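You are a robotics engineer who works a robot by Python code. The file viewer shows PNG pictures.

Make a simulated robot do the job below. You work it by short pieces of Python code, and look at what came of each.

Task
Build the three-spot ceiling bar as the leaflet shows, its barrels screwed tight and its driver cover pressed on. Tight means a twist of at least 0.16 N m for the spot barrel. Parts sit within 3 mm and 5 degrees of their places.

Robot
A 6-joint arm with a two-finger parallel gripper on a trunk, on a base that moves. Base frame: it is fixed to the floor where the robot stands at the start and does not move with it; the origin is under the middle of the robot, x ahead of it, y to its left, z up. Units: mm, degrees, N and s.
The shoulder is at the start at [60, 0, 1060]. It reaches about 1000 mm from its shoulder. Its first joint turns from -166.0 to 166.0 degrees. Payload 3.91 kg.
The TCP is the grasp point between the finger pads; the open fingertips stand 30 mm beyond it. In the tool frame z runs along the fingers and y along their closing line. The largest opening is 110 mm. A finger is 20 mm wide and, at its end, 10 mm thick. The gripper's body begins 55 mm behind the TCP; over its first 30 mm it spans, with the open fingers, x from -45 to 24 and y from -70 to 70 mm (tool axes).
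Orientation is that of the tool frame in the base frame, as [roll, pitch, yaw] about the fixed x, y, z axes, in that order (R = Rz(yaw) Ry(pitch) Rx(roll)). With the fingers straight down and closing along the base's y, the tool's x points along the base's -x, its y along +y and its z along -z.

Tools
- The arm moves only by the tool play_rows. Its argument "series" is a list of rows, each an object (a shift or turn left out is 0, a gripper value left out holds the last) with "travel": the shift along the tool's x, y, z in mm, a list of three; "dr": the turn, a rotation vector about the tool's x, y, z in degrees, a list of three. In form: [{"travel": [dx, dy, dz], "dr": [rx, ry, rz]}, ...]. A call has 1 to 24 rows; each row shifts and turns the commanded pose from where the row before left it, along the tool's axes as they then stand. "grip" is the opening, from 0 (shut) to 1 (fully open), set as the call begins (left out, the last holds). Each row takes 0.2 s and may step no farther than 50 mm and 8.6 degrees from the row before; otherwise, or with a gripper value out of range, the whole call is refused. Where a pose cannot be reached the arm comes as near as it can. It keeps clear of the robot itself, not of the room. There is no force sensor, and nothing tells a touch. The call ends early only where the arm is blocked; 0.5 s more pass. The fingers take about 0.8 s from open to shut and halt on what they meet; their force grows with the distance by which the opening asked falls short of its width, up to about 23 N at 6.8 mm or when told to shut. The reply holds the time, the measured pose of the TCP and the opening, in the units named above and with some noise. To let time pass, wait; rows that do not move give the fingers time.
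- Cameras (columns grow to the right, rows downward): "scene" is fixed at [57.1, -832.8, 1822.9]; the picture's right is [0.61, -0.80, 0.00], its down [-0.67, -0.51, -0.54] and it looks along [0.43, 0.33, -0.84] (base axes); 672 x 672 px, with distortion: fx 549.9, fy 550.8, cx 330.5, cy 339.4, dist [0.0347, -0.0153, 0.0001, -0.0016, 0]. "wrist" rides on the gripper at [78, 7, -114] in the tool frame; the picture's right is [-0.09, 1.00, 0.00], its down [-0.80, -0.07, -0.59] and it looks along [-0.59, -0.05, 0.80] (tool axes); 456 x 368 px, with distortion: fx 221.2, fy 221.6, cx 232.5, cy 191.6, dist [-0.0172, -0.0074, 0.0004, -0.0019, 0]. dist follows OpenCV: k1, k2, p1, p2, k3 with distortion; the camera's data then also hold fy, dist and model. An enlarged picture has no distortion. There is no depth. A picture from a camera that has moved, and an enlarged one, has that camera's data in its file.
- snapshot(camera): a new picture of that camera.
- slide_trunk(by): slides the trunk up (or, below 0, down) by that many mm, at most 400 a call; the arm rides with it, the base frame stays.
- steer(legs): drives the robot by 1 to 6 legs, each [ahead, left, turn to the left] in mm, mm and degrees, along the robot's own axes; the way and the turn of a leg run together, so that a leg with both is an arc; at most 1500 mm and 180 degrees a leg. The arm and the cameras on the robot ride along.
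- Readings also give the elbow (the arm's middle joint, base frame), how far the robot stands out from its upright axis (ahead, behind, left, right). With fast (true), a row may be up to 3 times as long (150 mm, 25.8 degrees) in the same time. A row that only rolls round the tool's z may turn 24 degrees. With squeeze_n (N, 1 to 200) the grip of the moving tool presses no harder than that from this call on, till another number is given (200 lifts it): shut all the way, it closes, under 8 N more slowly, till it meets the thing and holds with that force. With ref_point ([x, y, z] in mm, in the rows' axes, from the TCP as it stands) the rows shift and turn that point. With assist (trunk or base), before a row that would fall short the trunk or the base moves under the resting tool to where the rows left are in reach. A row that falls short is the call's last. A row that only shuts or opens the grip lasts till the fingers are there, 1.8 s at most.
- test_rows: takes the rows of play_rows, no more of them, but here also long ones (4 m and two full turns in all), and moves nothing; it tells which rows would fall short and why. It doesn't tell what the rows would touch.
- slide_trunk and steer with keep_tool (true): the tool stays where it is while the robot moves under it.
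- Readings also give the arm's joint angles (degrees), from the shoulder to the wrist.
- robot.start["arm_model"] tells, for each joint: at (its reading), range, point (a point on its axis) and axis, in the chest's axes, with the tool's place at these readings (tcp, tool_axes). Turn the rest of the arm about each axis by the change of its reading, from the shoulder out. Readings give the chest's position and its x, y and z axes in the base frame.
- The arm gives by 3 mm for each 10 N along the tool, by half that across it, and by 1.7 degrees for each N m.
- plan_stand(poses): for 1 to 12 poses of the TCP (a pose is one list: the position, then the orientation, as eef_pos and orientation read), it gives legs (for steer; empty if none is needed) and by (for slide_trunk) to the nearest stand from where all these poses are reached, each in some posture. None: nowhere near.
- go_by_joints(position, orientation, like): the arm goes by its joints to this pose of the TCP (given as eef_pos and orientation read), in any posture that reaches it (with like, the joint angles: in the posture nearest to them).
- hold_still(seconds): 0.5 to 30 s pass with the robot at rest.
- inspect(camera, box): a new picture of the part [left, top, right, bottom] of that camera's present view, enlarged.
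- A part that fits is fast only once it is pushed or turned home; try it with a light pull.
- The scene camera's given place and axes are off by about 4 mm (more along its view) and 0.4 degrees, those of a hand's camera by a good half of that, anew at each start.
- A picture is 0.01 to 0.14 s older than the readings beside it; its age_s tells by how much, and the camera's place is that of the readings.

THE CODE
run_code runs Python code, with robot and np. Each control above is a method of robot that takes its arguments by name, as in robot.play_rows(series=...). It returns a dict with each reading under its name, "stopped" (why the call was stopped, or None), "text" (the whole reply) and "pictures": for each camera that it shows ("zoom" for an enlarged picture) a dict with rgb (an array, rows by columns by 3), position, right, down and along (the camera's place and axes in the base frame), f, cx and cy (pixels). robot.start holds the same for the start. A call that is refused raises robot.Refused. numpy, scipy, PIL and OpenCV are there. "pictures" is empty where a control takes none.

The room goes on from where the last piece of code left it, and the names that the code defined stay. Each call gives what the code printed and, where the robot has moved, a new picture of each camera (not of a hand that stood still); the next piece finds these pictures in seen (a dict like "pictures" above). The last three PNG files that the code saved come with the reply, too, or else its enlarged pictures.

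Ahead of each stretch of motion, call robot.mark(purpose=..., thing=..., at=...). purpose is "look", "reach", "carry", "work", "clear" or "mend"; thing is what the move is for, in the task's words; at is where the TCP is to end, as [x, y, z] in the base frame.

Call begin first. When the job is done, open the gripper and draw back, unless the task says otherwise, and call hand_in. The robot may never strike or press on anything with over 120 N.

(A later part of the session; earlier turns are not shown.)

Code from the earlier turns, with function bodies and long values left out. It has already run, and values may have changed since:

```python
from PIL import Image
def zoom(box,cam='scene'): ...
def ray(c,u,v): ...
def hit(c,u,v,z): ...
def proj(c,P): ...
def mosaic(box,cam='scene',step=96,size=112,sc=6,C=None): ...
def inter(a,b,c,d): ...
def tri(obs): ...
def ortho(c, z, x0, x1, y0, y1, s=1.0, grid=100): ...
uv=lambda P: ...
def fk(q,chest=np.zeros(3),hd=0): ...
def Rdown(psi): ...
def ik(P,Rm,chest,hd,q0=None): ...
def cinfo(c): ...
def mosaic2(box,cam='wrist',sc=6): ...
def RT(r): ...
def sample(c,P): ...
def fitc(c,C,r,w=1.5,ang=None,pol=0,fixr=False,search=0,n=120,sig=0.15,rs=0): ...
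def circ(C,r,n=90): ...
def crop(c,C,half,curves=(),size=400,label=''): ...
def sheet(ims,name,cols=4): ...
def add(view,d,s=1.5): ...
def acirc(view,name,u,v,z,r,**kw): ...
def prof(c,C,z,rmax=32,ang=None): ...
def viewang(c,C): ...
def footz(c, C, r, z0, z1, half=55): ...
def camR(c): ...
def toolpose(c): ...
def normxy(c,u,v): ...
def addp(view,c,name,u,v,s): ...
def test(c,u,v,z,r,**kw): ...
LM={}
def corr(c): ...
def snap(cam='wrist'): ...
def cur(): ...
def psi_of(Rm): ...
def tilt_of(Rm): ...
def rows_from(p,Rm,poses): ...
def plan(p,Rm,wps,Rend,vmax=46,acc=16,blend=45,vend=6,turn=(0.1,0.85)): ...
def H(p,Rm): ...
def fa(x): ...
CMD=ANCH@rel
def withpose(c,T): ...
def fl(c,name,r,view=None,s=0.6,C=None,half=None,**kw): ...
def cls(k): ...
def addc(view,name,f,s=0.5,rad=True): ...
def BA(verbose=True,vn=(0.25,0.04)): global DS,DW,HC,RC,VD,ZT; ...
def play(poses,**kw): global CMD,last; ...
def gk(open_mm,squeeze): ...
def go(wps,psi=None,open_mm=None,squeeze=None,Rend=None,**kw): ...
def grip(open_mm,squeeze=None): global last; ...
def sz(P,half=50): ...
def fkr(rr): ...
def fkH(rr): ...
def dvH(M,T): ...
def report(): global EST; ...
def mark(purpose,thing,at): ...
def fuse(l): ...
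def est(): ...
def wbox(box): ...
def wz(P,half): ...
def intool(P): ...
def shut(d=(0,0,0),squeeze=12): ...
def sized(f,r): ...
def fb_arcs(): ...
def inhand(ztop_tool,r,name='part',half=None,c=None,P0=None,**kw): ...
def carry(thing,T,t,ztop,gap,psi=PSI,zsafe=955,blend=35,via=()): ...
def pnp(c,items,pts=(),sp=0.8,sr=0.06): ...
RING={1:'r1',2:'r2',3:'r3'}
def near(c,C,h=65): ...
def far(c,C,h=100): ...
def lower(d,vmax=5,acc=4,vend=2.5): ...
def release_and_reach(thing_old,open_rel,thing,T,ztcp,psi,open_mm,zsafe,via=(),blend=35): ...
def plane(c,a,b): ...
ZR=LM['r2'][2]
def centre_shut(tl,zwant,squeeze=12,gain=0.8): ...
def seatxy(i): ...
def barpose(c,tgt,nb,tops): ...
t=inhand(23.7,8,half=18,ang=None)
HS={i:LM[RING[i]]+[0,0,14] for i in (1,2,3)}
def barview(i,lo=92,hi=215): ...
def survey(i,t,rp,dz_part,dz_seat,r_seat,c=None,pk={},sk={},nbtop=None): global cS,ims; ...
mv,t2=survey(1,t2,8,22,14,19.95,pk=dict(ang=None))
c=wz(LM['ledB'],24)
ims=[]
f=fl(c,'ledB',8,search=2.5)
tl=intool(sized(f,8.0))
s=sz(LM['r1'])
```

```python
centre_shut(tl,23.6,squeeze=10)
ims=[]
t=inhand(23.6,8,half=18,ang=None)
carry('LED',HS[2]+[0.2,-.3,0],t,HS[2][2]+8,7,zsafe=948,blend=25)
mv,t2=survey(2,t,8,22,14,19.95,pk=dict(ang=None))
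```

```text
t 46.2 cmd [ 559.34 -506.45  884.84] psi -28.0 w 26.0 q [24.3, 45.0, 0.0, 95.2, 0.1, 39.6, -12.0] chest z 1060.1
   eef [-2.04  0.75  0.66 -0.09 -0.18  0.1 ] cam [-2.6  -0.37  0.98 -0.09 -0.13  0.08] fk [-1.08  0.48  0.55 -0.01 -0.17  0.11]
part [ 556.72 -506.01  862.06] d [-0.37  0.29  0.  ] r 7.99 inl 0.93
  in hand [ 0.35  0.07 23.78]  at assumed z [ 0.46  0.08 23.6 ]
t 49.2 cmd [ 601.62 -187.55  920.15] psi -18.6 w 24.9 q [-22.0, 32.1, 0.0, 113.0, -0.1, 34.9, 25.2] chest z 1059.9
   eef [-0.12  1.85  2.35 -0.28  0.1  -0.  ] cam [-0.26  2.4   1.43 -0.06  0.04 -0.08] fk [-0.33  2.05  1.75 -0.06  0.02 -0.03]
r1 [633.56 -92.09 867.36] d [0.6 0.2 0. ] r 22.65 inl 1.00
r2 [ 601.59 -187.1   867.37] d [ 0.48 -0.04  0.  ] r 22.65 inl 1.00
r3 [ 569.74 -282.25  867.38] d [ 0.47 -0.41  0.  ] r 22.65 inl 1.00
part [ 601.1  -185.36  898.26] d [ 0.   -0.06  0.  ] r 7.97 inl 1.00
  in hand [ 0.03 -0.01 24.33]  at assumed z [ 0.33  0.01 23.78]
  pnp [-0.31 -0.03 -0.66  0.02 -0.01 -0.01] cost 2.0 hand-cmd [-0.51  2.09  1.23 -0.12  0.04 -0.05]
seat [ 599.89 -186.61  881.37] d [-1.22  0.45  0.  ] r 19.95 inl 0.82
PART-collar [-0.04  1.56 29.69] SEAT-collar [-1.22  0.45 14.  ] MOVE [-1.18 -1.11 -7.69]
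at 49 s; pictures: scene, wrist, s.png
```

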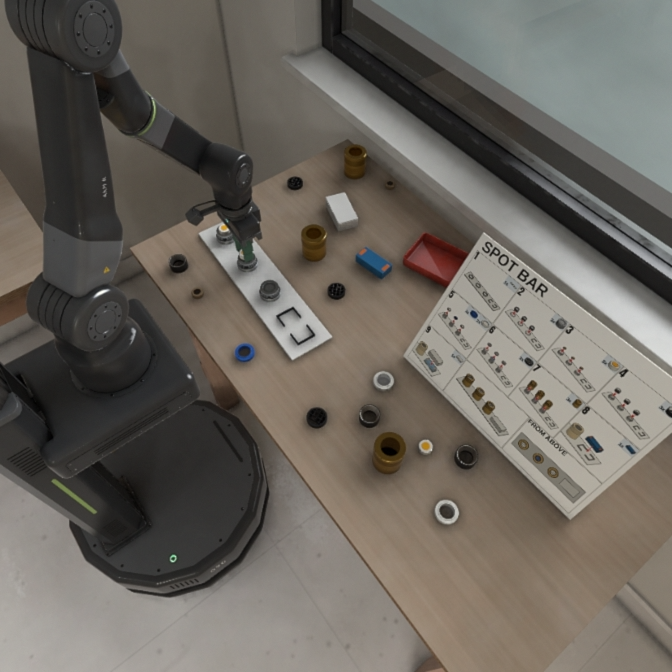

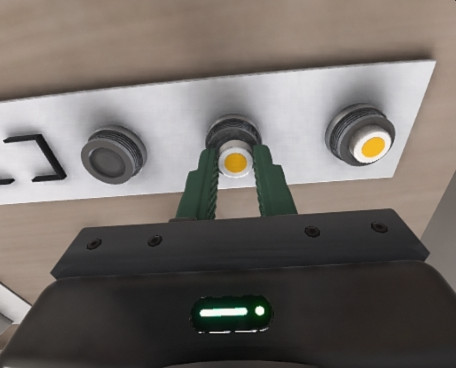

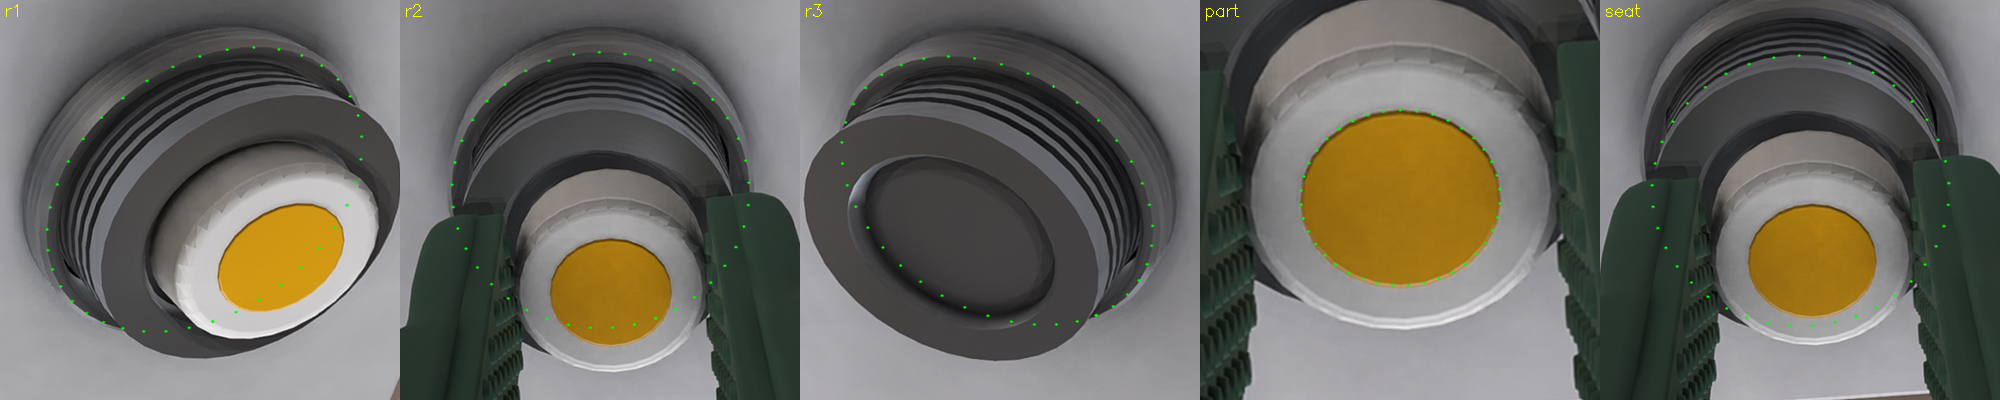

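```python
fs=fl(cS,'seat',19.95,C=HS[2],ang=near(cS,HS[2],62),fixr=True,rs=0,search=.8,pol=1)
Pp=(cS['tool']@np.r_[t2,1])[:3]; mv=np.r_[fs['C'][:2],ZR+22]-Pp; print(mv)
assert np.linalg.norm(fs['C'][:2]-HS[2][:2])<0.9
lower(mv*[.8,.8,1]+[0,0,-0.5])
mv,t2=survey(2,t2,8,22,14,19.95,pk=dict(ang=None),sk=dict(pol=1,search=.8))
```

```text
seat [ 601.28 -187.35  881.37] d [ 0.17 -0.29  0.  ] r 19.95 inl 1.00
[ 0.21 -1.85 -7.69]
t 50.1 cmd [ 601.79 -189.03  911.96] psi -18.6 w 24.9 q [-21.6, 33.4, 0.0, 113.2, -0.2, 33.3, 24.9] chest z 1060.0
   eef [-0.49  2.53  1.24 -0.32  0.   -0.  ] cam [-0.91  0.13  1.81 -0.07  0.05 -0.02] fk [ 0.06  0.9   1.56 -0.11 -0.09 -0.05]
r1 [632.6  -92.1  867.36] d [-0.36  0.19  0.  ] r 22.65 inl 1.00
r2 [ 600.71 -187.09  867.37] d [-0.41 -0.02  0.  ] r 22.65 inl 0.99
r3 [ 568.93 -282.21  867.38] d [-0.34 -0.37  0.  ] r 22.65 inl 1.00
part [ 601.08 -187.77  889.16] d [ 0.01 -0.01  0.  ] r 8.01 inl 1.00
  in hand [ 0.12 -0.   24.15]  at assumed z [ 0.02 -0.01 24.33]
  pnp [ 0.53 -0.04 -0.53  0.03 -0.01 -0.04] cost 2.3 hand-cmd [-0.17  1.29  0.99 -0.14 -0.03 -0.06]
seat [ 601.27 -187.43  881.37] d [ 0.15 -0.36  0.  ] r 19.95 inl 0.93
PART-collar [ 0.41 -0.7  21.44] SEAT-collar [ 0.15 -0.36 14.  ] MOVE [-0.26  0.33  0.56]
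at 50 s; pictures: scene, wrist, s.png
```

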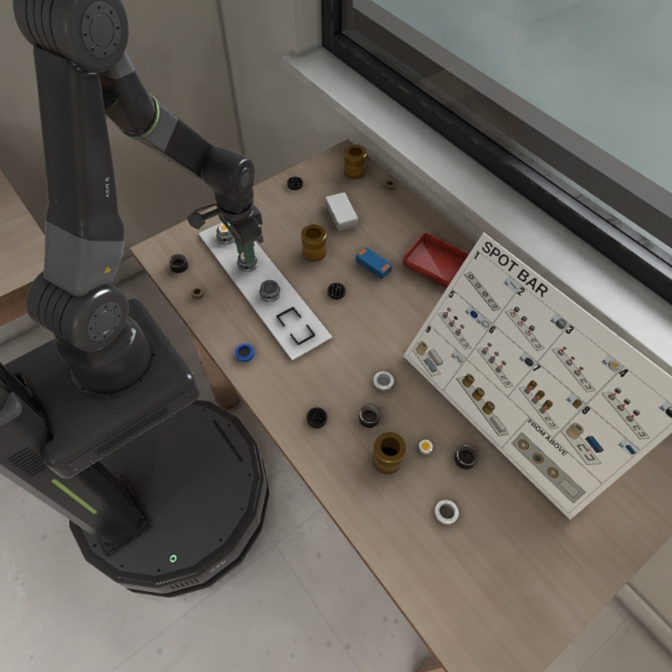

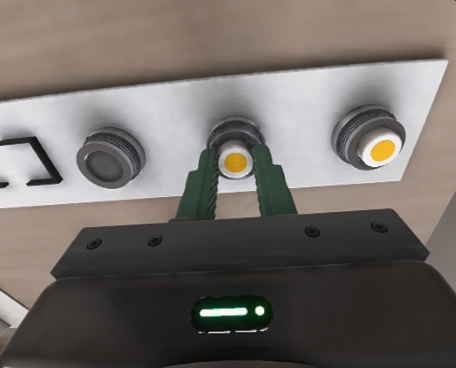

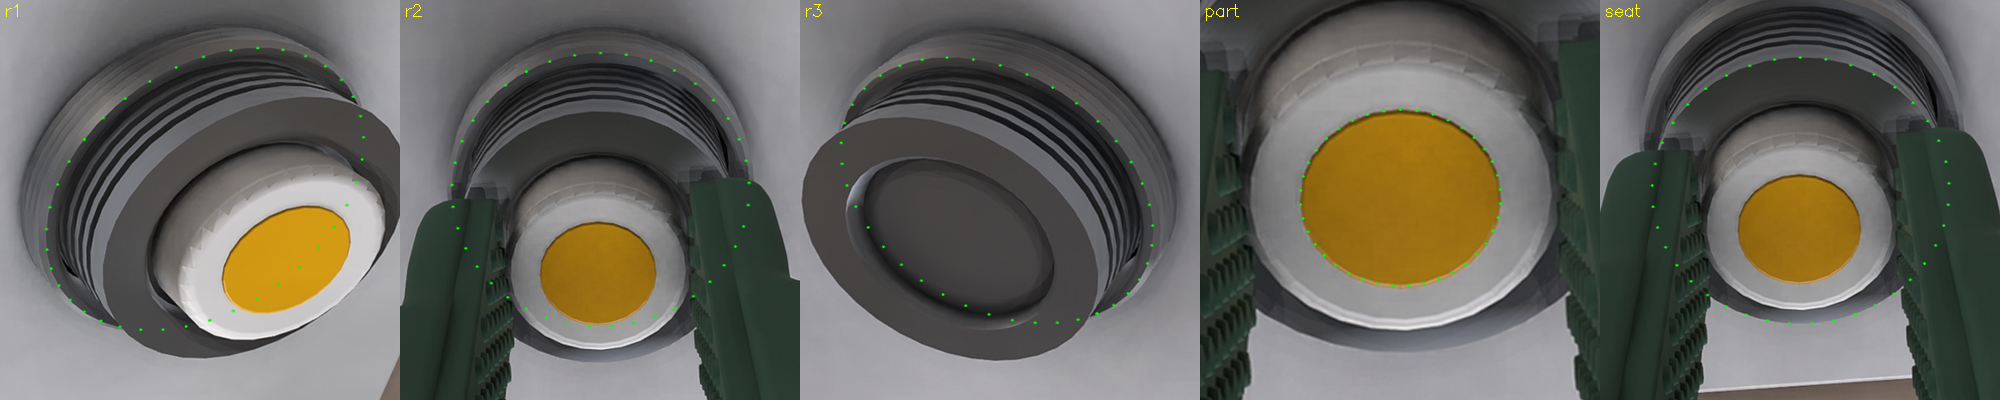

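```python
def shut(d=(0,0,0),squeeze=12):
    d=np.array(d,float); p,Rm=CMD[:3,3]+d,CMD[:3,:3]
    if np.linalg.norm(d)<0.7: grip(0,squeeze)
    else: play([(p,Rm)]*7,**gk(0,squeeze))
release_and_reach('LED',40,'LED',LM['ledC'],ZT+30+5.5,-38,46,952,blend=30)
c=wz(LM['ledC'],24); ims=[]
f=fl(c,'ledC',8,search=2.5); tl=intool(sized(f,8.0)); print(intool(f['C']),tl)
s=sz(LM['r2']); ims.append(crop(s,LM['r2']+[0,0,12],36,[circ(LM['r2'],22.65,40),circ(LM['r2']+[0,0,22],8,30)],400))
sheet(ims,'s.png',2)
```

```text
t 51.7 cmd [ 601.79 -189.03  911.96] psi -18.6 w 39.9 q [-21.4, 33.6, 0.0, 113.3, -0.2, 33.1, 24.6] chest z 1059.9
   eef [-0.09  0.23 -0.86 -0.28  0.1  -0.  ] cam [-0.54 -0.29 -0.89 -0.02  0.11 -0.04] fk [-0.77 -0.42 -0.06 -0.11  0.01  0.05]
t 56.5 cmd [ 474.32 -741.52  886.3 ] psi -38.0 w 46.0 q [47.0, 58.6, 0.0, 63.5, 0.0, 58.0, -24.6] chest z 1059.2
   eef [-1.32  0.72  1.4   0.2   0.1   0.1 ] cam [-2.97  0.39  0.58  0.17  0.16  0.03] fk [-2.92 -0.79 -0.21  0.21  0.06  0.08]
ledC [ 474.39 -742.56  861.77] d [ 0.07 -1.05  0.  ] r 8.02 inl 1.00
[-2.82  0.06 25.51] [-2.6   0.07 25.12]
at 57 s; pictures: scene, wrist, s.png
```

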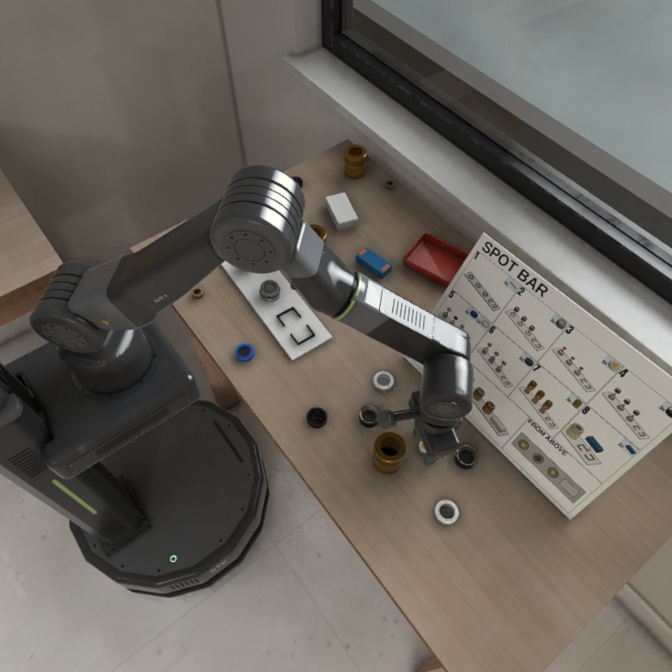

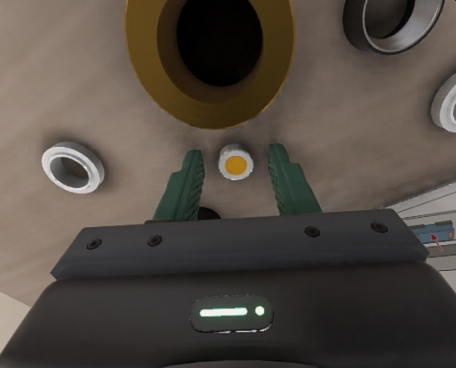

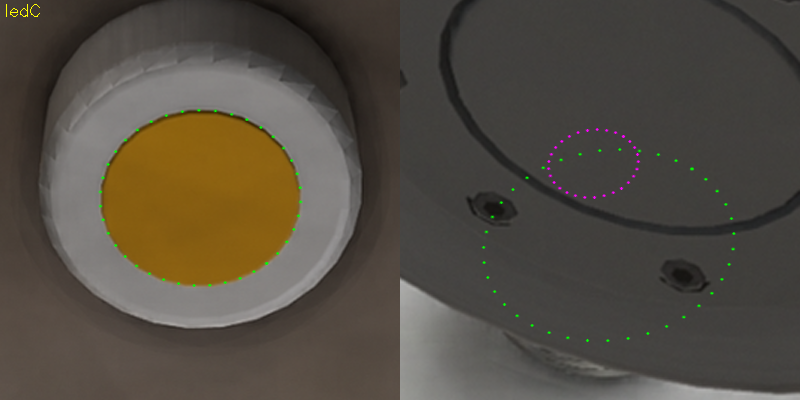

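```python
BI=wbox([120,0,300,135]); im=(255*(BI['rgb']/255.)**0.6).astype(np.uint8); Image.fromarray(im).save('bi.png')
centre_shut(tl,23.6,squeeze=10)
ims=[]
t=inhand(23.6,8,half=18,ang=None)
carry('LED',HS[3],t,HS[3][2]+8,7,zsafe=955,blend=25)
mv,t2=survey(3,t,8,22,14,19.95,pk=dict(ang=None),sk=dict(pol=1,search=.8))
```

```text
t 58.4 cmd [ 475.99 -742.75  884.78] psi -38.0 w 24.8 q [46.9, 58.8, 0.0, 63.5, 0.1, 57.5, -24.6] chest z 1059.2
   eef [-1.79  0.95  0.52 -0.11 -0.3   0.1 ] cam [-2.26  0.71 -0.57 -0.03 -0.28 -0.07] fk [-2.8  -0.01 -0.95 -0.02 -0.16  0.13]
part [ 474.34 -742.23  861.16] d [ 0.27 -0.29  0.  ] r 8.07 inl 1.00
  in hand [ 0.31 -0.02 22.35]  at assumed z [-0.39 -0.06 23.6 ]
t 62.5 cmd [ 569.57 -281.93  918.73] psi -18.6 w 24.8 q [-5.8, 31.9, 0.0, 114.9, 0.0, 33.1, 8.8] chest z 1060.1
   eef [-0.37 -0.57 -0.73 -0.03 -0.09  0.1 ] cam [-0.22 -0.12 -1.7   0.02 -0.11 -0.13] fk [-0.06  0.65 -0.83 -0.   -0.08  0.08]
r2 [ 600.41 -187.39  867.37] d [-0.7  -0.33  0.  ] r 22.65 inl 1.00
r3 [ 568.63 -282.12  867.38] d [-0.63 -0.27  0.  ] r 22.65 inl 1.00
part [ 568.96 -282.18  895.16] d [-0.05  0.01  0.  ] r 7.95 inl 0.98
  in hand [-0.16 -0.06 23.28]  at assumed z [ 0.37 -0.02 22.35]
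  pnp [ 0.59  0.28  0.16  0.   -0.   -0.01] cost 1.2 hand-cmd [ 0.3  -0.06 -1.06  0.   -0.1   0.01]
seat [ 569.06 -282.34  881.38] d [-0.21 -0.5   0.  ] r 19.95 inl 0.97
PART-collar [ 0.77 -0.25 27.02] SEAT-collar [-0.21 -0.5  14.  ] MOVE [-0.97 -0.25 -5.02]
at 62 s; pictures: scene, wrist, bi.png, s.png
```

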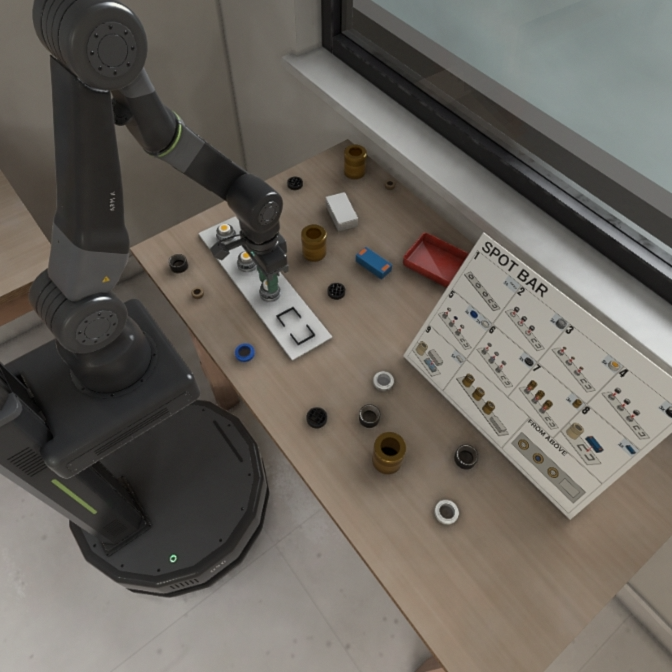

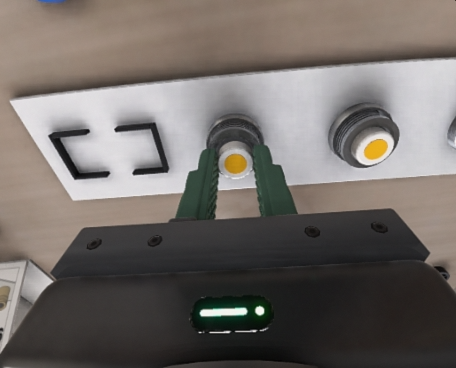

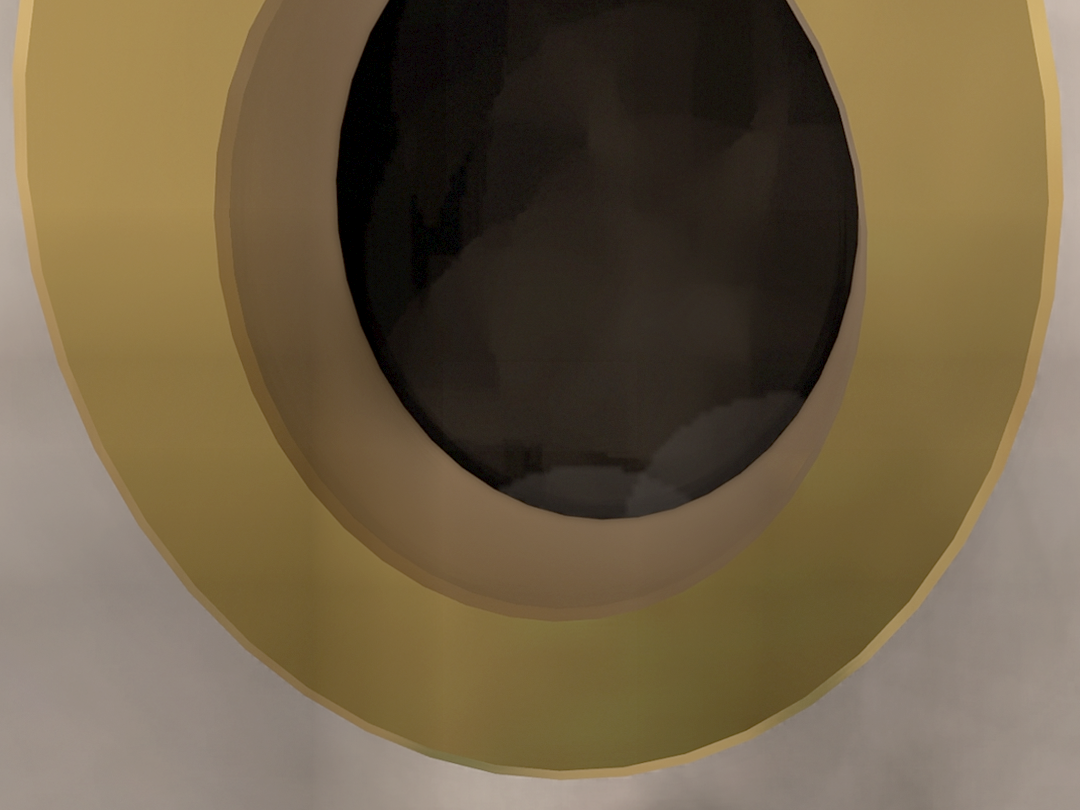

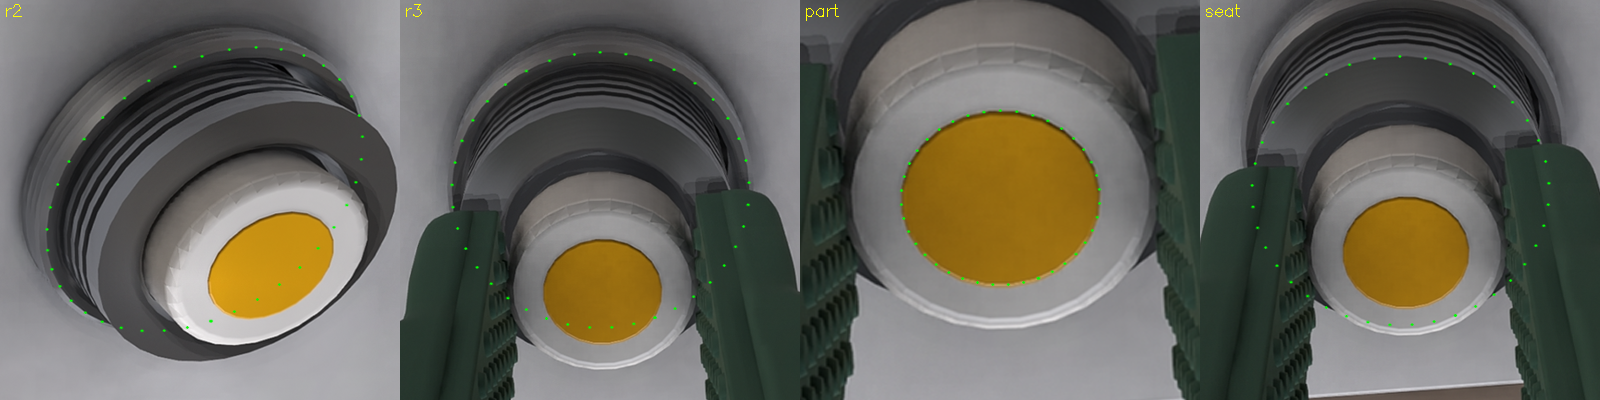

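```python
lower([-0.7,-0.25,-5.9])
mv,t2=survey(3,np.array([0.1,0,22.9]),8,22,14,19.95,pk=dict(ang=None),sk=dict(pol=1,search=.8))
```

```text
t 63.1 cmd [ 568.87 -282.18  912.83] psi -18.6 w 24.8 q [-5.7, 32.7, 0.0, 115.1, 0.0, 32.0, 8.8] chest z 1060.1
   eef [ 0.63 -1.12 -0.33 -0.03 -0.09 -0.  ] cam [ 0.78  0.51 -2.06  0.05 -0.16 -0.11] fk [ 0.38  0.22 -0.17 -0.02 -0.18 -0.02]
r2 [ 601.24 -187.24  867.37] d [ 0.13 -0.17  0.  ] r 22.65 inl 1.00
r3 [ 569.44 -281.74  867.38] d [0.18 0.11 0.  ] r 22.65 inl 1.00
part [ 569.6  -282.53  888.73] d [ 0.07 -0.08  0.  ] r 7.98 inl 0.99
  in hand [-0.15 -0.06 23.19]  at assumed z [ 0.01 -0.05 22.9 ]
  pnp [-0.36 -0.03  0.58 -0.01  0.    0.03] cost 1.3 hand-cmd [ 0.35 -0.34 -0.61 -0.01 -0.14 -0.01]
seat [ 569.2  -282.34  881.38] d [-0.06 -0.49  0.  ] r 19.95 inl 0.96
PART-collar [ 0.13 -0.79 21.65] SEAT-collar [-0.06 -0.49 14.  ] MOVE [-0.2   0.29  0.35]
at 63 s; pictures: scene, wrist, s.png
```

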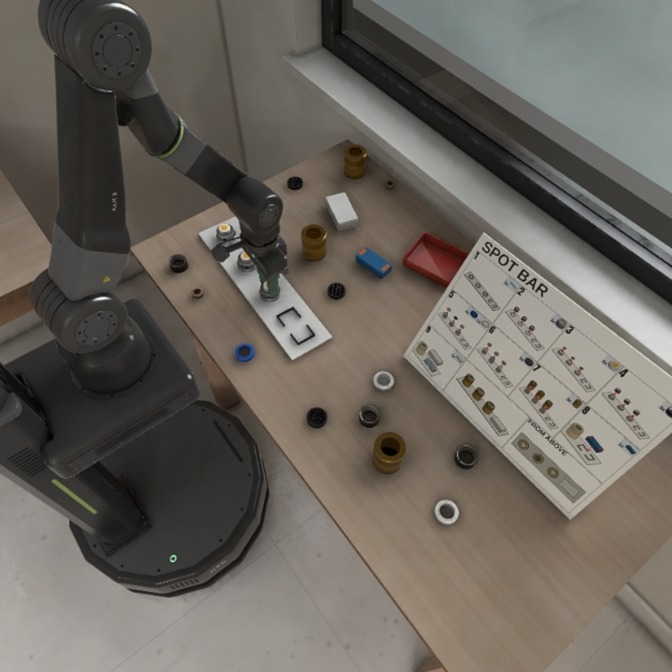

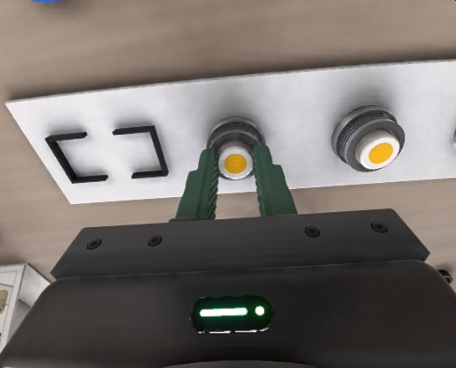

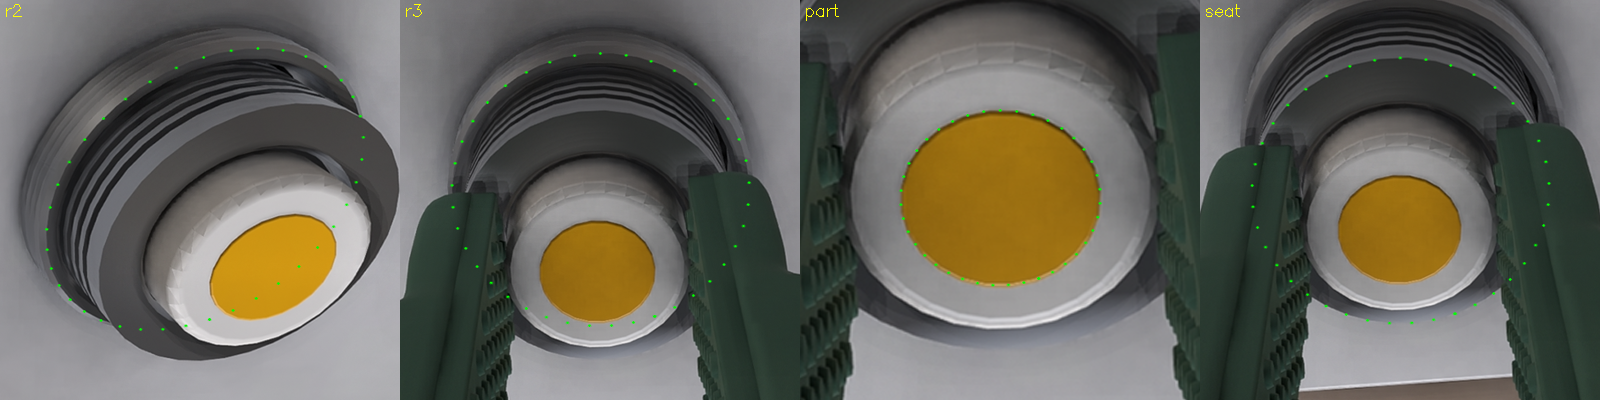

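```python
release_and_reach('LED',40,'reflector',LM['rfB'],ZT+30+7,-12,58,952,blend=30)
c=wz(LM['rfB'],30); ims=[]
f=fl(c,'rfB',19.95,search=3,ang=far(c,LM['rfB'],100),pol=1); tl=intool(f['C']); print(tl,intool(sized(f,19.95)))
sheet([crop(c,f['C'],27,[circ(f['C'],f['r'],40)],800),crop(c,f['C'],27,[],800)],'s.png',2)
```

```text
t 63.9 cmd [ 568.87 -282.18  912.83] psi -18.6 w 39.6 q [-5.6, 32.8, 0.0, 115.0, 0.0, 32.0, 8.7] chest z 1060.1
   eef [-0.27 -0.92 -0.73 -0.03 -0.09  0.1 ] cam [-0.68 -0.55 -1.04  0.04 -0.09  0.02] fk [ 0.92 -0.36 -0.54 -0.02 -0.17 -0.02]
t 67.5 cmd [ 460.64 -624.39  887.8 ] psi -12.0 w 57.7 q [42.0, 48.0, 0.0, 87.2, -0.3, 44.7, -45.4] chest z 1059.6
   eef [-0.44  2.69  0.6  -0.18  0.14  0.2 ] cam [-1.42  0.45 -0.89 -0.19  0.28 -0.07] fk [-1.26  1.74  0.57 -0.11  0.13  0.1 ]
rfB [ 459.71 -625.32  870.62] d [-0.93 -0.93  0.  ] r 19.76 inl 0.95
[-0.57 -2.39 17.04] [-1.29 -2.46 18.26]
at 68 s; pictures: scene, wrist, s.png
```

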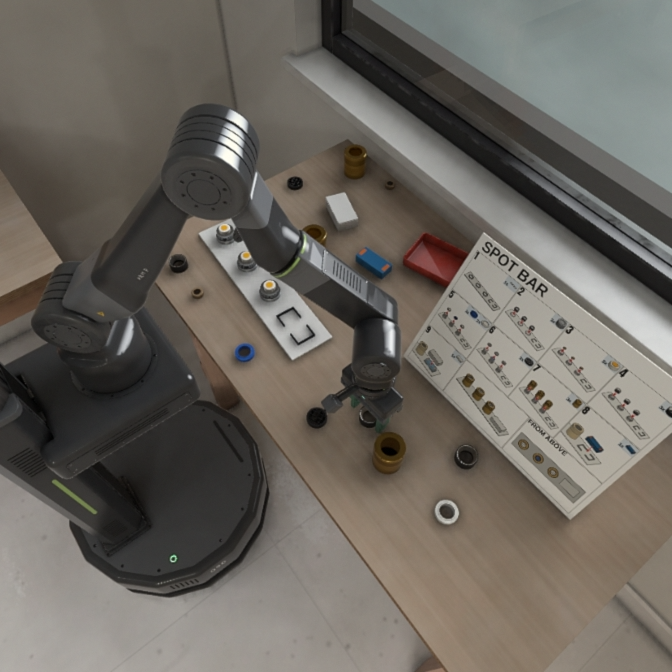

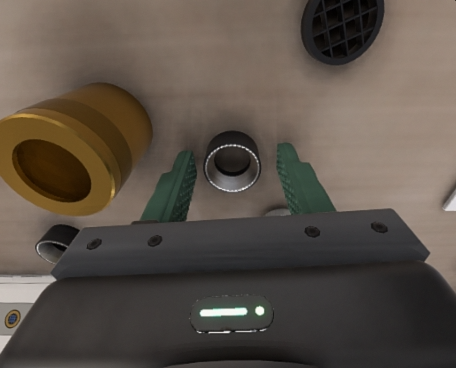

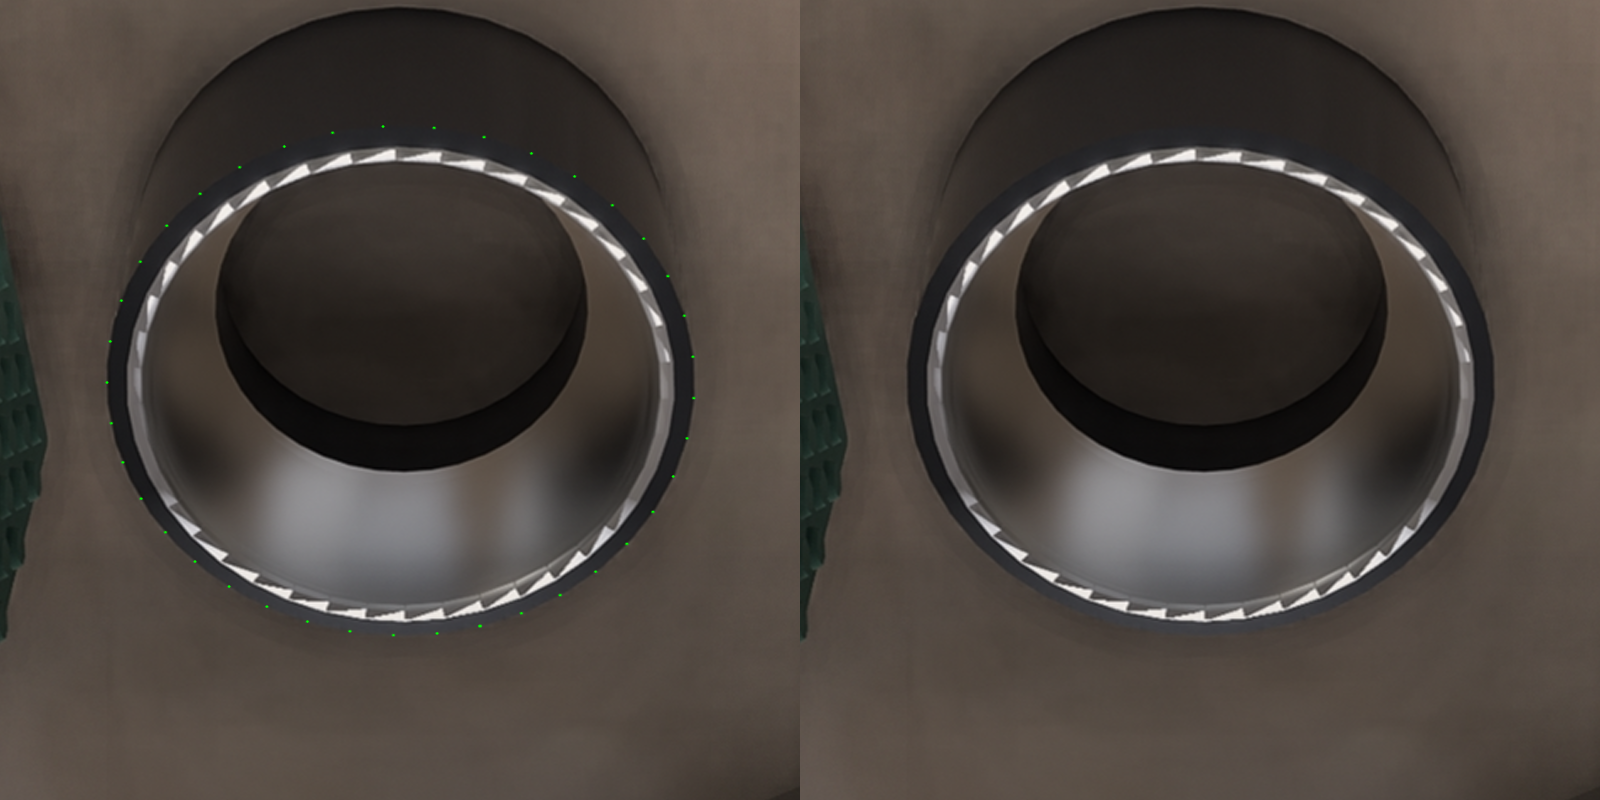

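```python
Co=sized(f,19.95); fi=fitc(c,Co,18.6,search=.4,rs=.4,pol=-1); print('rim',fi['C']-Co,fi['r'],fi['inl'])
print('foot',footz(c,fi['C'],19.95,Co[2]-24,Co[2]-16))
for dz in (12,13,14,15):
    fb=fitc(c,Co-[0,0,dz],13.6,search=1.2,rs=.5,pol=1,ang=far(c,Co,110)); print('bore',dz,fb['C']-Co,fb['r'],fb['inl'])
RRF=round(fi['r'],2)
centre_shut(intool(fi['C']),17,squeeze=12)
ims=[]
t=inhand(17,RRF,half=26,pol=-1,ang=None)
carry('reflector',HS[3]+[0,-.6,0],t,ZR+34,12,zsafe=960,blend=25)
mv,t2=survey(3,t,RRF,34,14,19.95,pk=dict(ang=None,pol=-1),sk=dict(pol=1,search=.8))
```

```text
rim [ 0.11 -0.04  0.  ] 18.5710898156251 0.875
foot [(20.4, 5.41), (19.5, 0.69), (22.85, 0.19)]
bore 12 [ -0.06  -0.   -12.  ] 13.453310867243735 1.0
bore 13 [  0.46  -0.17 -13.  ] 13.54774334573784 1.0
bore 14 [  0.98  -0.33 -14.  ] 13.640494423301643 1.0
bore 15 [  1.5  -0.5 -15. ] 13.735726870952668 1.0
t 69.0 cmd [ 461.33 -626.56  886.54] psi -12.0 w 38.8 q [42.1, 48.3, 0.0, 86.9, -0.2, 44.5, -45.6] chest z 1059.6
   eef [-1.33  1.46  0.26 -0.2   0.04  0.2 ] cam [ 0.51  0.71  1.18 -0.29 -0.    0.08] fk [-1.19  1.71  0.23 -0.24 -0.03  0.13]
part [ 462.2  -625.82  870.26] d [ 1.28 -0.28  0.  ] r 18.70 inl 0.90
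  in hand [-0.78  0.03 16.11]  at assumed z [-1.31 -0.01 17.  ]
t 72.6 cmd [ 568.51 -282.22  929.48] psi -18.6 w 38.8 q [-5.9, 29.9, 0.0, 114.7, 0.1, 35.4, 8.9] chest z 1059.2
   eef [-0.81  2.62  1.62  0.09 -0.03 -0.  ] cam [-1.09  0.95  1.49  0.06 -0.   -0.12] fk [-0.66  0.8  -0.14  0.07  0.01  0.  ]
r2 [ 601.19 -186.28  867.37] d [0.08 0.79 0.  ] r 22.65 inl 1.00
r3 [ 569.11 -281.59  867.38] d [-0.15  0.25  0.  ] r 22.65 inl 1.00
part [ 568.42 -280.67  914.92] d [ 0.1  -0.03  0.  ] r 18.49 inl 0.74
  in hand [-1.2   0.01 16.64]  at assumed z [-0.89  0.03 16.11]
  pnp [ 0.49 -0.39 -1.27 -0.01 -0.   -0.01] cost 1.9 hand-cmd [-0.46  1.39  0.28  0.07 -0.01 -0.05]
seat [ 569.24 -282.37  881.38] d [-0.03 -0.53  0.  ] r 19.95 inl 1.00
PART-collar [-0.06  0.66 45.74] SEAT-collar [-0.03 -0.53 14.  ] MOVE [  0.03  -1.19 -11.74]
at 73 s; pictures: scene, wrist, s.png
```

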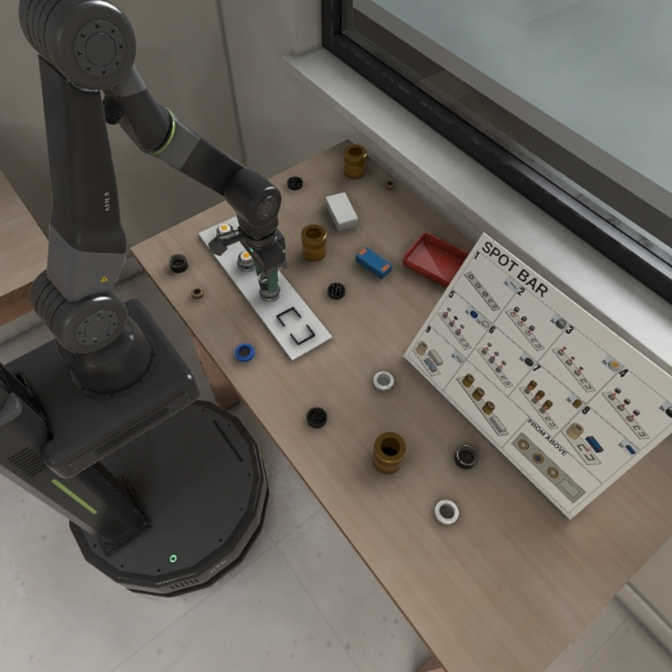

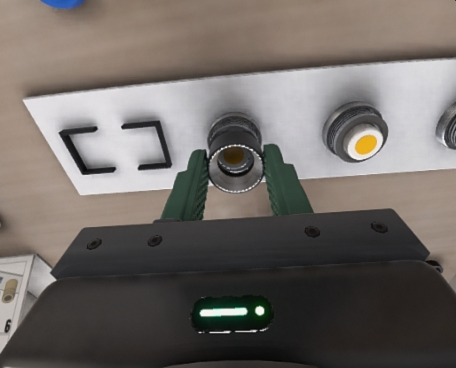

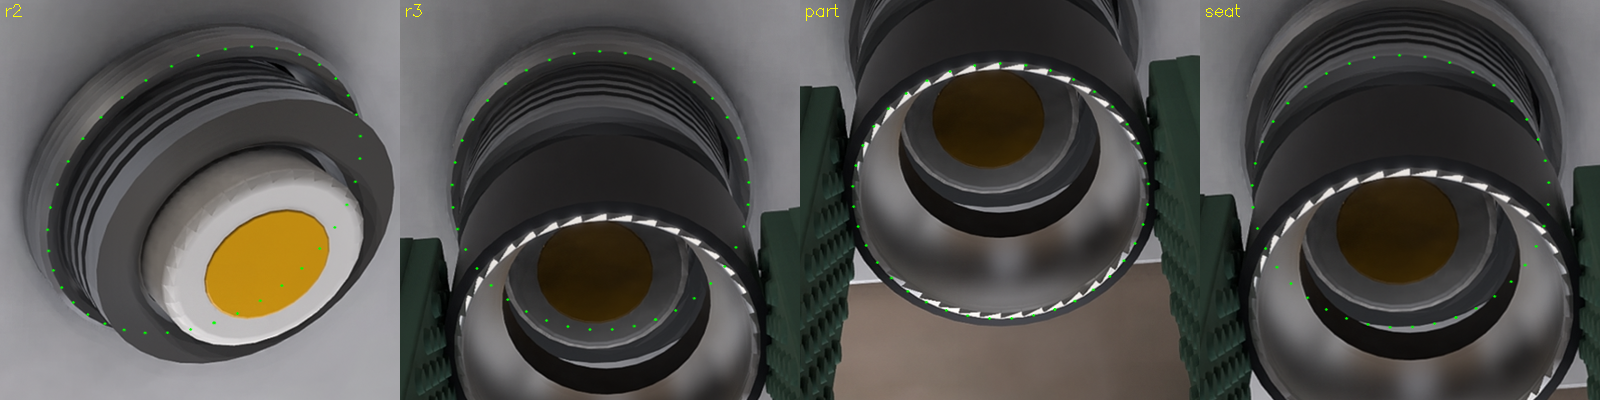

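```python
def rf_align(i,t):
    global ims
    c2=cS; T=c2['tool']; ims=[]
    Pb=(T@np.r_[t+[0,0,12],1])[:3]
    fb=fl(c2,'bore',13.46,C=Pb,search=.8,rs=.2,pol=1,ang=far(c2,Pb,105))
    Pl=LM[RING[i]]+[0,0,21.8]
    fd=fl(c2,'led',8,C=Pl,search=1.2,rs=0,fixr=True,ang=far(c2,Pl,110))
    mv=np.r_[fd['C'][:2]-fb['C'][:2],ZR+22-Pb[2]]; print('bore->led',mv,'sized',sized(fb,13.46)-fb['C'])
    sheet(ims,'s2.png',2); return mv
m2=rf_align(3,t2)
lower(m2*[.9,.9,1]+[0,0,-.8])
mv,t2=survey(3,t2,RRF,34,14,19.95,pk=dict(ang=None,pol=-1),sk=dict(pol=1,search=.8))
```

```text
bore [ 569.03 -281.12  901.12] d [-0.18  0.05  0.  ] r 13.48 inl 1.00
led [ 569.48 -282.92  889.18] d [ 0.22 -1.08  0.  ] r 8.00 inl 0.96
bore->led [  0.46  -1.81 -11.75] sized [-0.12  0.05  0.24]
t 73.7 cmd [ 568.92 -283.84  916.93] psi -18.6 w 38.8 q [-5.5, 31.9, 0.0, 114.8, 0.1, 33.3, 8.5] chest z 1059.3
   eef [-1.02  1.04  2.57 -0.   -0.   -0.  ] cam [-0.11  0.1   1.4   0.03  0.12 -0.06] fk [-0.37 -0.08  0.5   0.06 -0.    0.  ]
r2 [ 601.05 -186.4   867.37] d [-0.07  0.66  0.  ] r 22.65 inl 1.00
r3 [ 569.04 -281.78  867.38] d [-0.23  0.06  0.  ] r 22.65 inl 0.94
part [ 569.49 -283.64  902.28] d [ 0. -0.  0.] r 18.57 inl 0.81
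  in hand [-1.22  0.01 16.67]  at assumed z [-1.21  0.01 16.64]
  pnp [ 0.61 -0.2  -1.3   0.   -0.   -0.05] cost 2.3 hand-cmd [ 0.04  0.37  0.69  0.03  0.04 -0.07]
seat [ 569.56 -282.46  881.38] d [ 0.3  -0.61  0.  ] r 19.95 inl 0.82
PART-collar [ 0.85 -2.   33.58] SEAT-collar [ 0.3  -0.61 14.  ] MOVE [-0.55  1.39  0.42]
at 74 s; pictures: scene, wrist, s2.png, s.png
```

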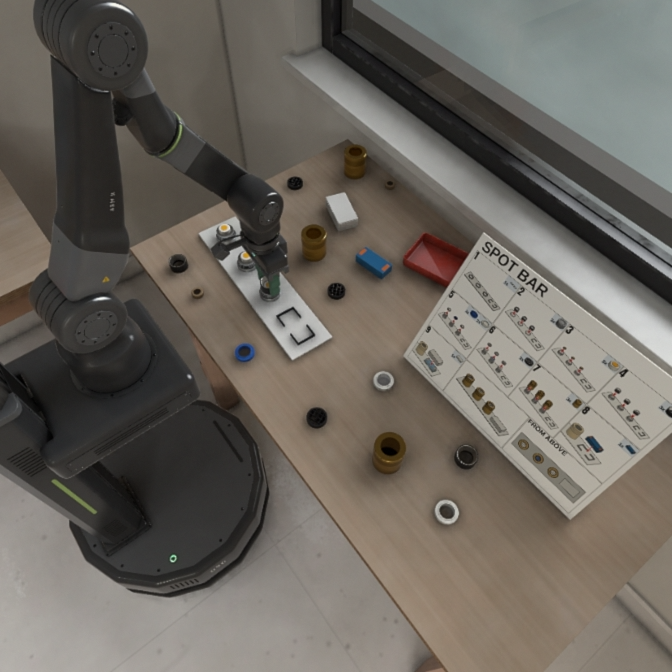

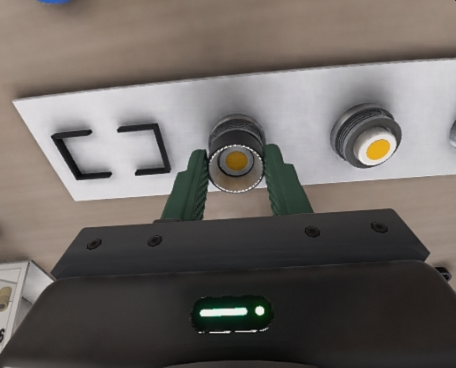

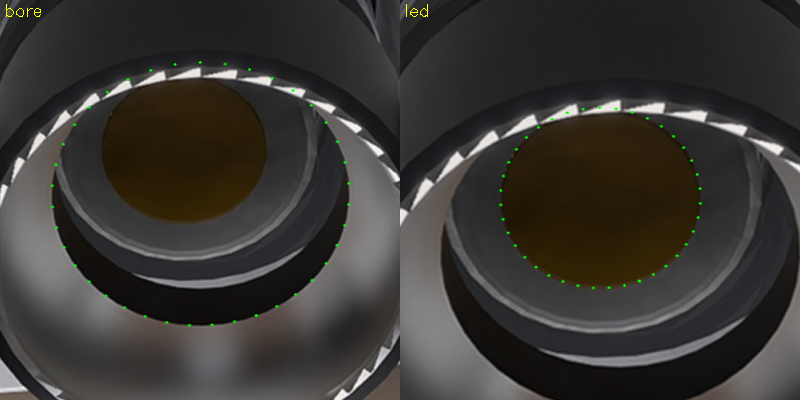

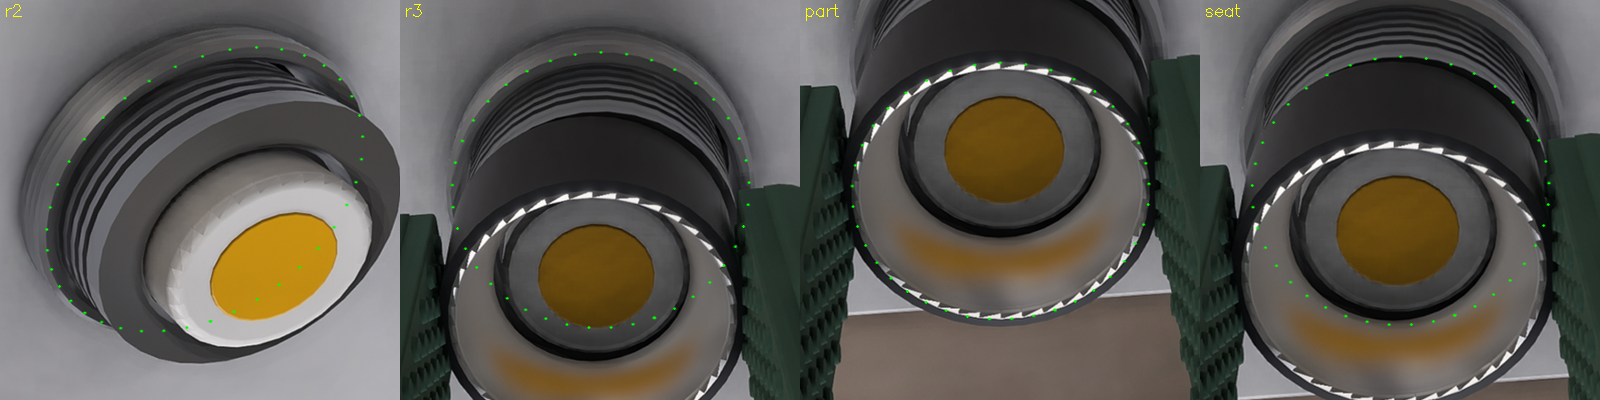

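```python
def nudge(d):
    p=CMD[:3,3]+np.array(d,float); play([(CMD[:3,3]+np.array(d)*.5,CMD[:3,:3]),(p,CMD[:3,:3])])
nudge([-0.75,1.8,0.2])
mv,t2=survey(3,t2,RRF,34,14,19.95,pk=dict(ang=None,pol=-1),sk=dict(pol=1,search=.8))
```

```text
t 74.4 cmd [ 568.17 -282.04  917.13] psi -18.6 w 38.8 q [-5.8, 31.8, 0.0, 115.0, -0.1, 33.0, 8.9] chest z 1059.2
   eef [-0.27  0.14  0.87 -0.03 -0.09 -0.  ] cam [-0.48 -0.42  1.62 -0.17 -0.05 -0.15] fk [ 0.68 -0.73  0.33 -0.07 -0.18  0.06]
r2 [ 600.61 -186.72  867.37] d [-0.5   0.35  0.  ] r 22.65 inl 1.00
r3 [ 568.68 -281.84  867.38] d [-0.58  0.01  0.  ] r 22.65 inl 0.95
part [ 569.   -282.62  901.71] d [ 0.01 -0.03  0.  ] r 18.58 inl 0.78
  in hand [-1.21 -0.02 16.61]  at assumed z [-1.24 -0.02 16.67]
  pnp [ 0.79 -0.09 -0.72  0.   -0.   -0.03] cost 1.7 hand-cmd [ 0.42 -0.23  0.53 -0.09 -0.11 -0.06]
seat [ 569.42 -282.38  881.38] d [ 0.16 -0.53  0.  ] r 19.95 inl 1.00
PART-collar [ 0.5  -0.86 33.67] SEAT-collar [ 0.16 -0.53 14.  ] MOVE [-0.34  0.33  0.33]
at 74 s; pictures: scene, wrist, s.png
```

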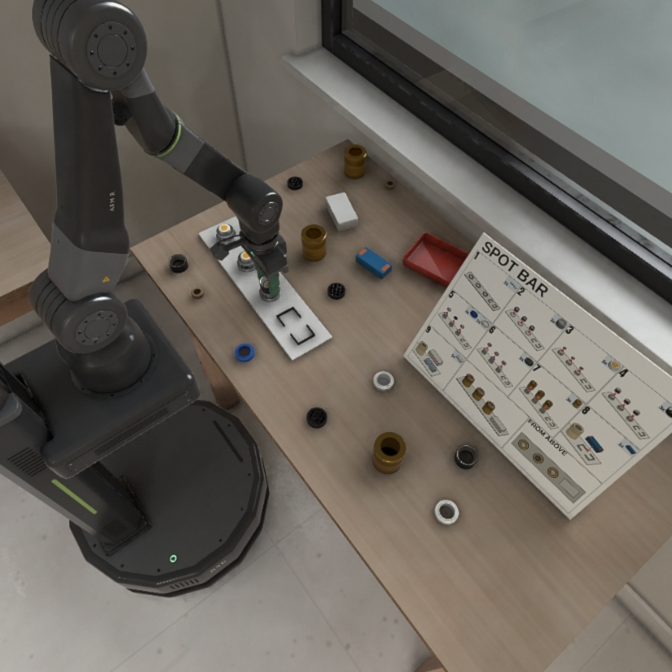

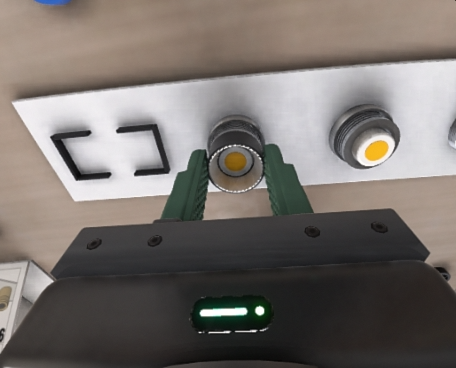

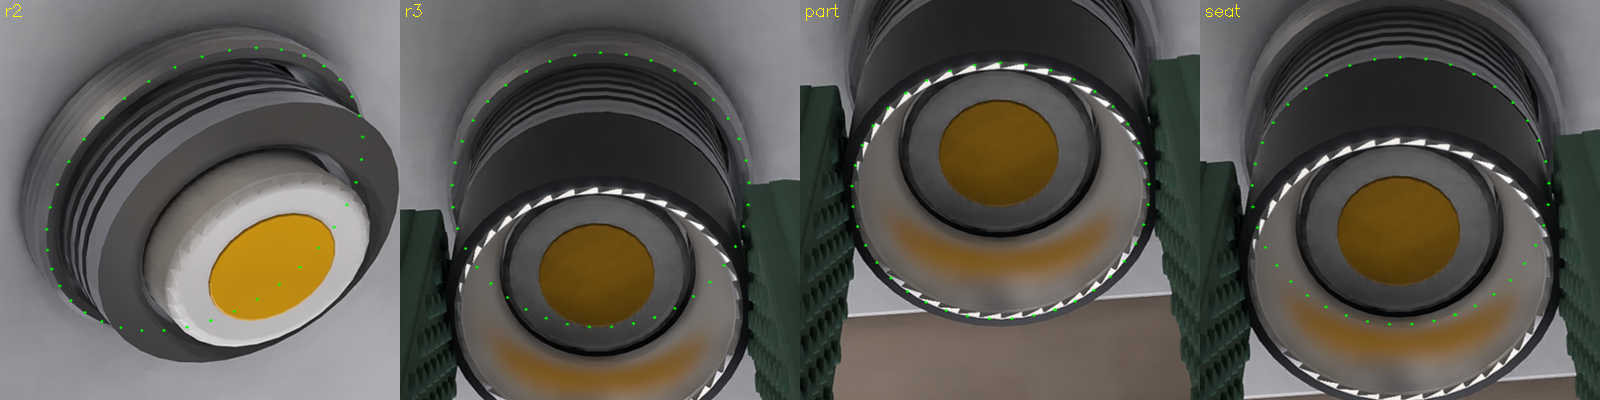

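```python
release_and_reach('reflector',56,'reflector',LM['rfC'],ZT+30+7,-25,58,960,blend=28)
c=wz(LM['rfC'],30); ims=[]
f=fl(c,'rfC',RRF,search=3.5,pol=-1); tl=intool(sized(f,RRF)); print(intool(f['C']),tl)
s=sz(LM['r3']); ims.append(crop(s,LM['r3']+[0,0,16],36,[circ(LM['r3'],22.65,40),circ(LM['r3']+[0,0,34],20,30)],400))
sheet(ims,'s.png',2)
```

```text
t 75.2 cmd [ 568.17 -282.04  917.13] psi -18.6 w 55.7 q [-5.9, 32.0, 0.0, 115.1, -0.1, 32.9, 9.0] chest z 1059.1
   eef [ 0.33  0.34 -1.33 -0.   -0.   -0.  ] cam [-0.72 -0.07 -0.6  -0.08  0.01 -0.01] fk [ 0.04  0.2  -1.3  -0.04  0.03  0.07]
t 79.5 cmd [ 501.68 -810.83  887.8 ] psi -25.0 w 57.2 q [47.6, 67.4, 0.0, 44.1, -0.2, 68.5, -38.1] chest z 1058.3
   eef [-1.58  0.63 -1.6  -0.14  0.18  0.1 ] cam [-0.38 -0.84 -1.58 -0.01  0.16  0.08] fk [-2.35 -0.03 -2.84  0.05  0.18  0.05]
rfC [ 502.24 -811.56  870.62] d [ 0.56 -0.73  0.  ] r 18.50 inl 1.00
[-1.7   0.11 15.58] [-1.99  0.09 16.06]
at 80 s; pictures: scene, wrist, s.png
```

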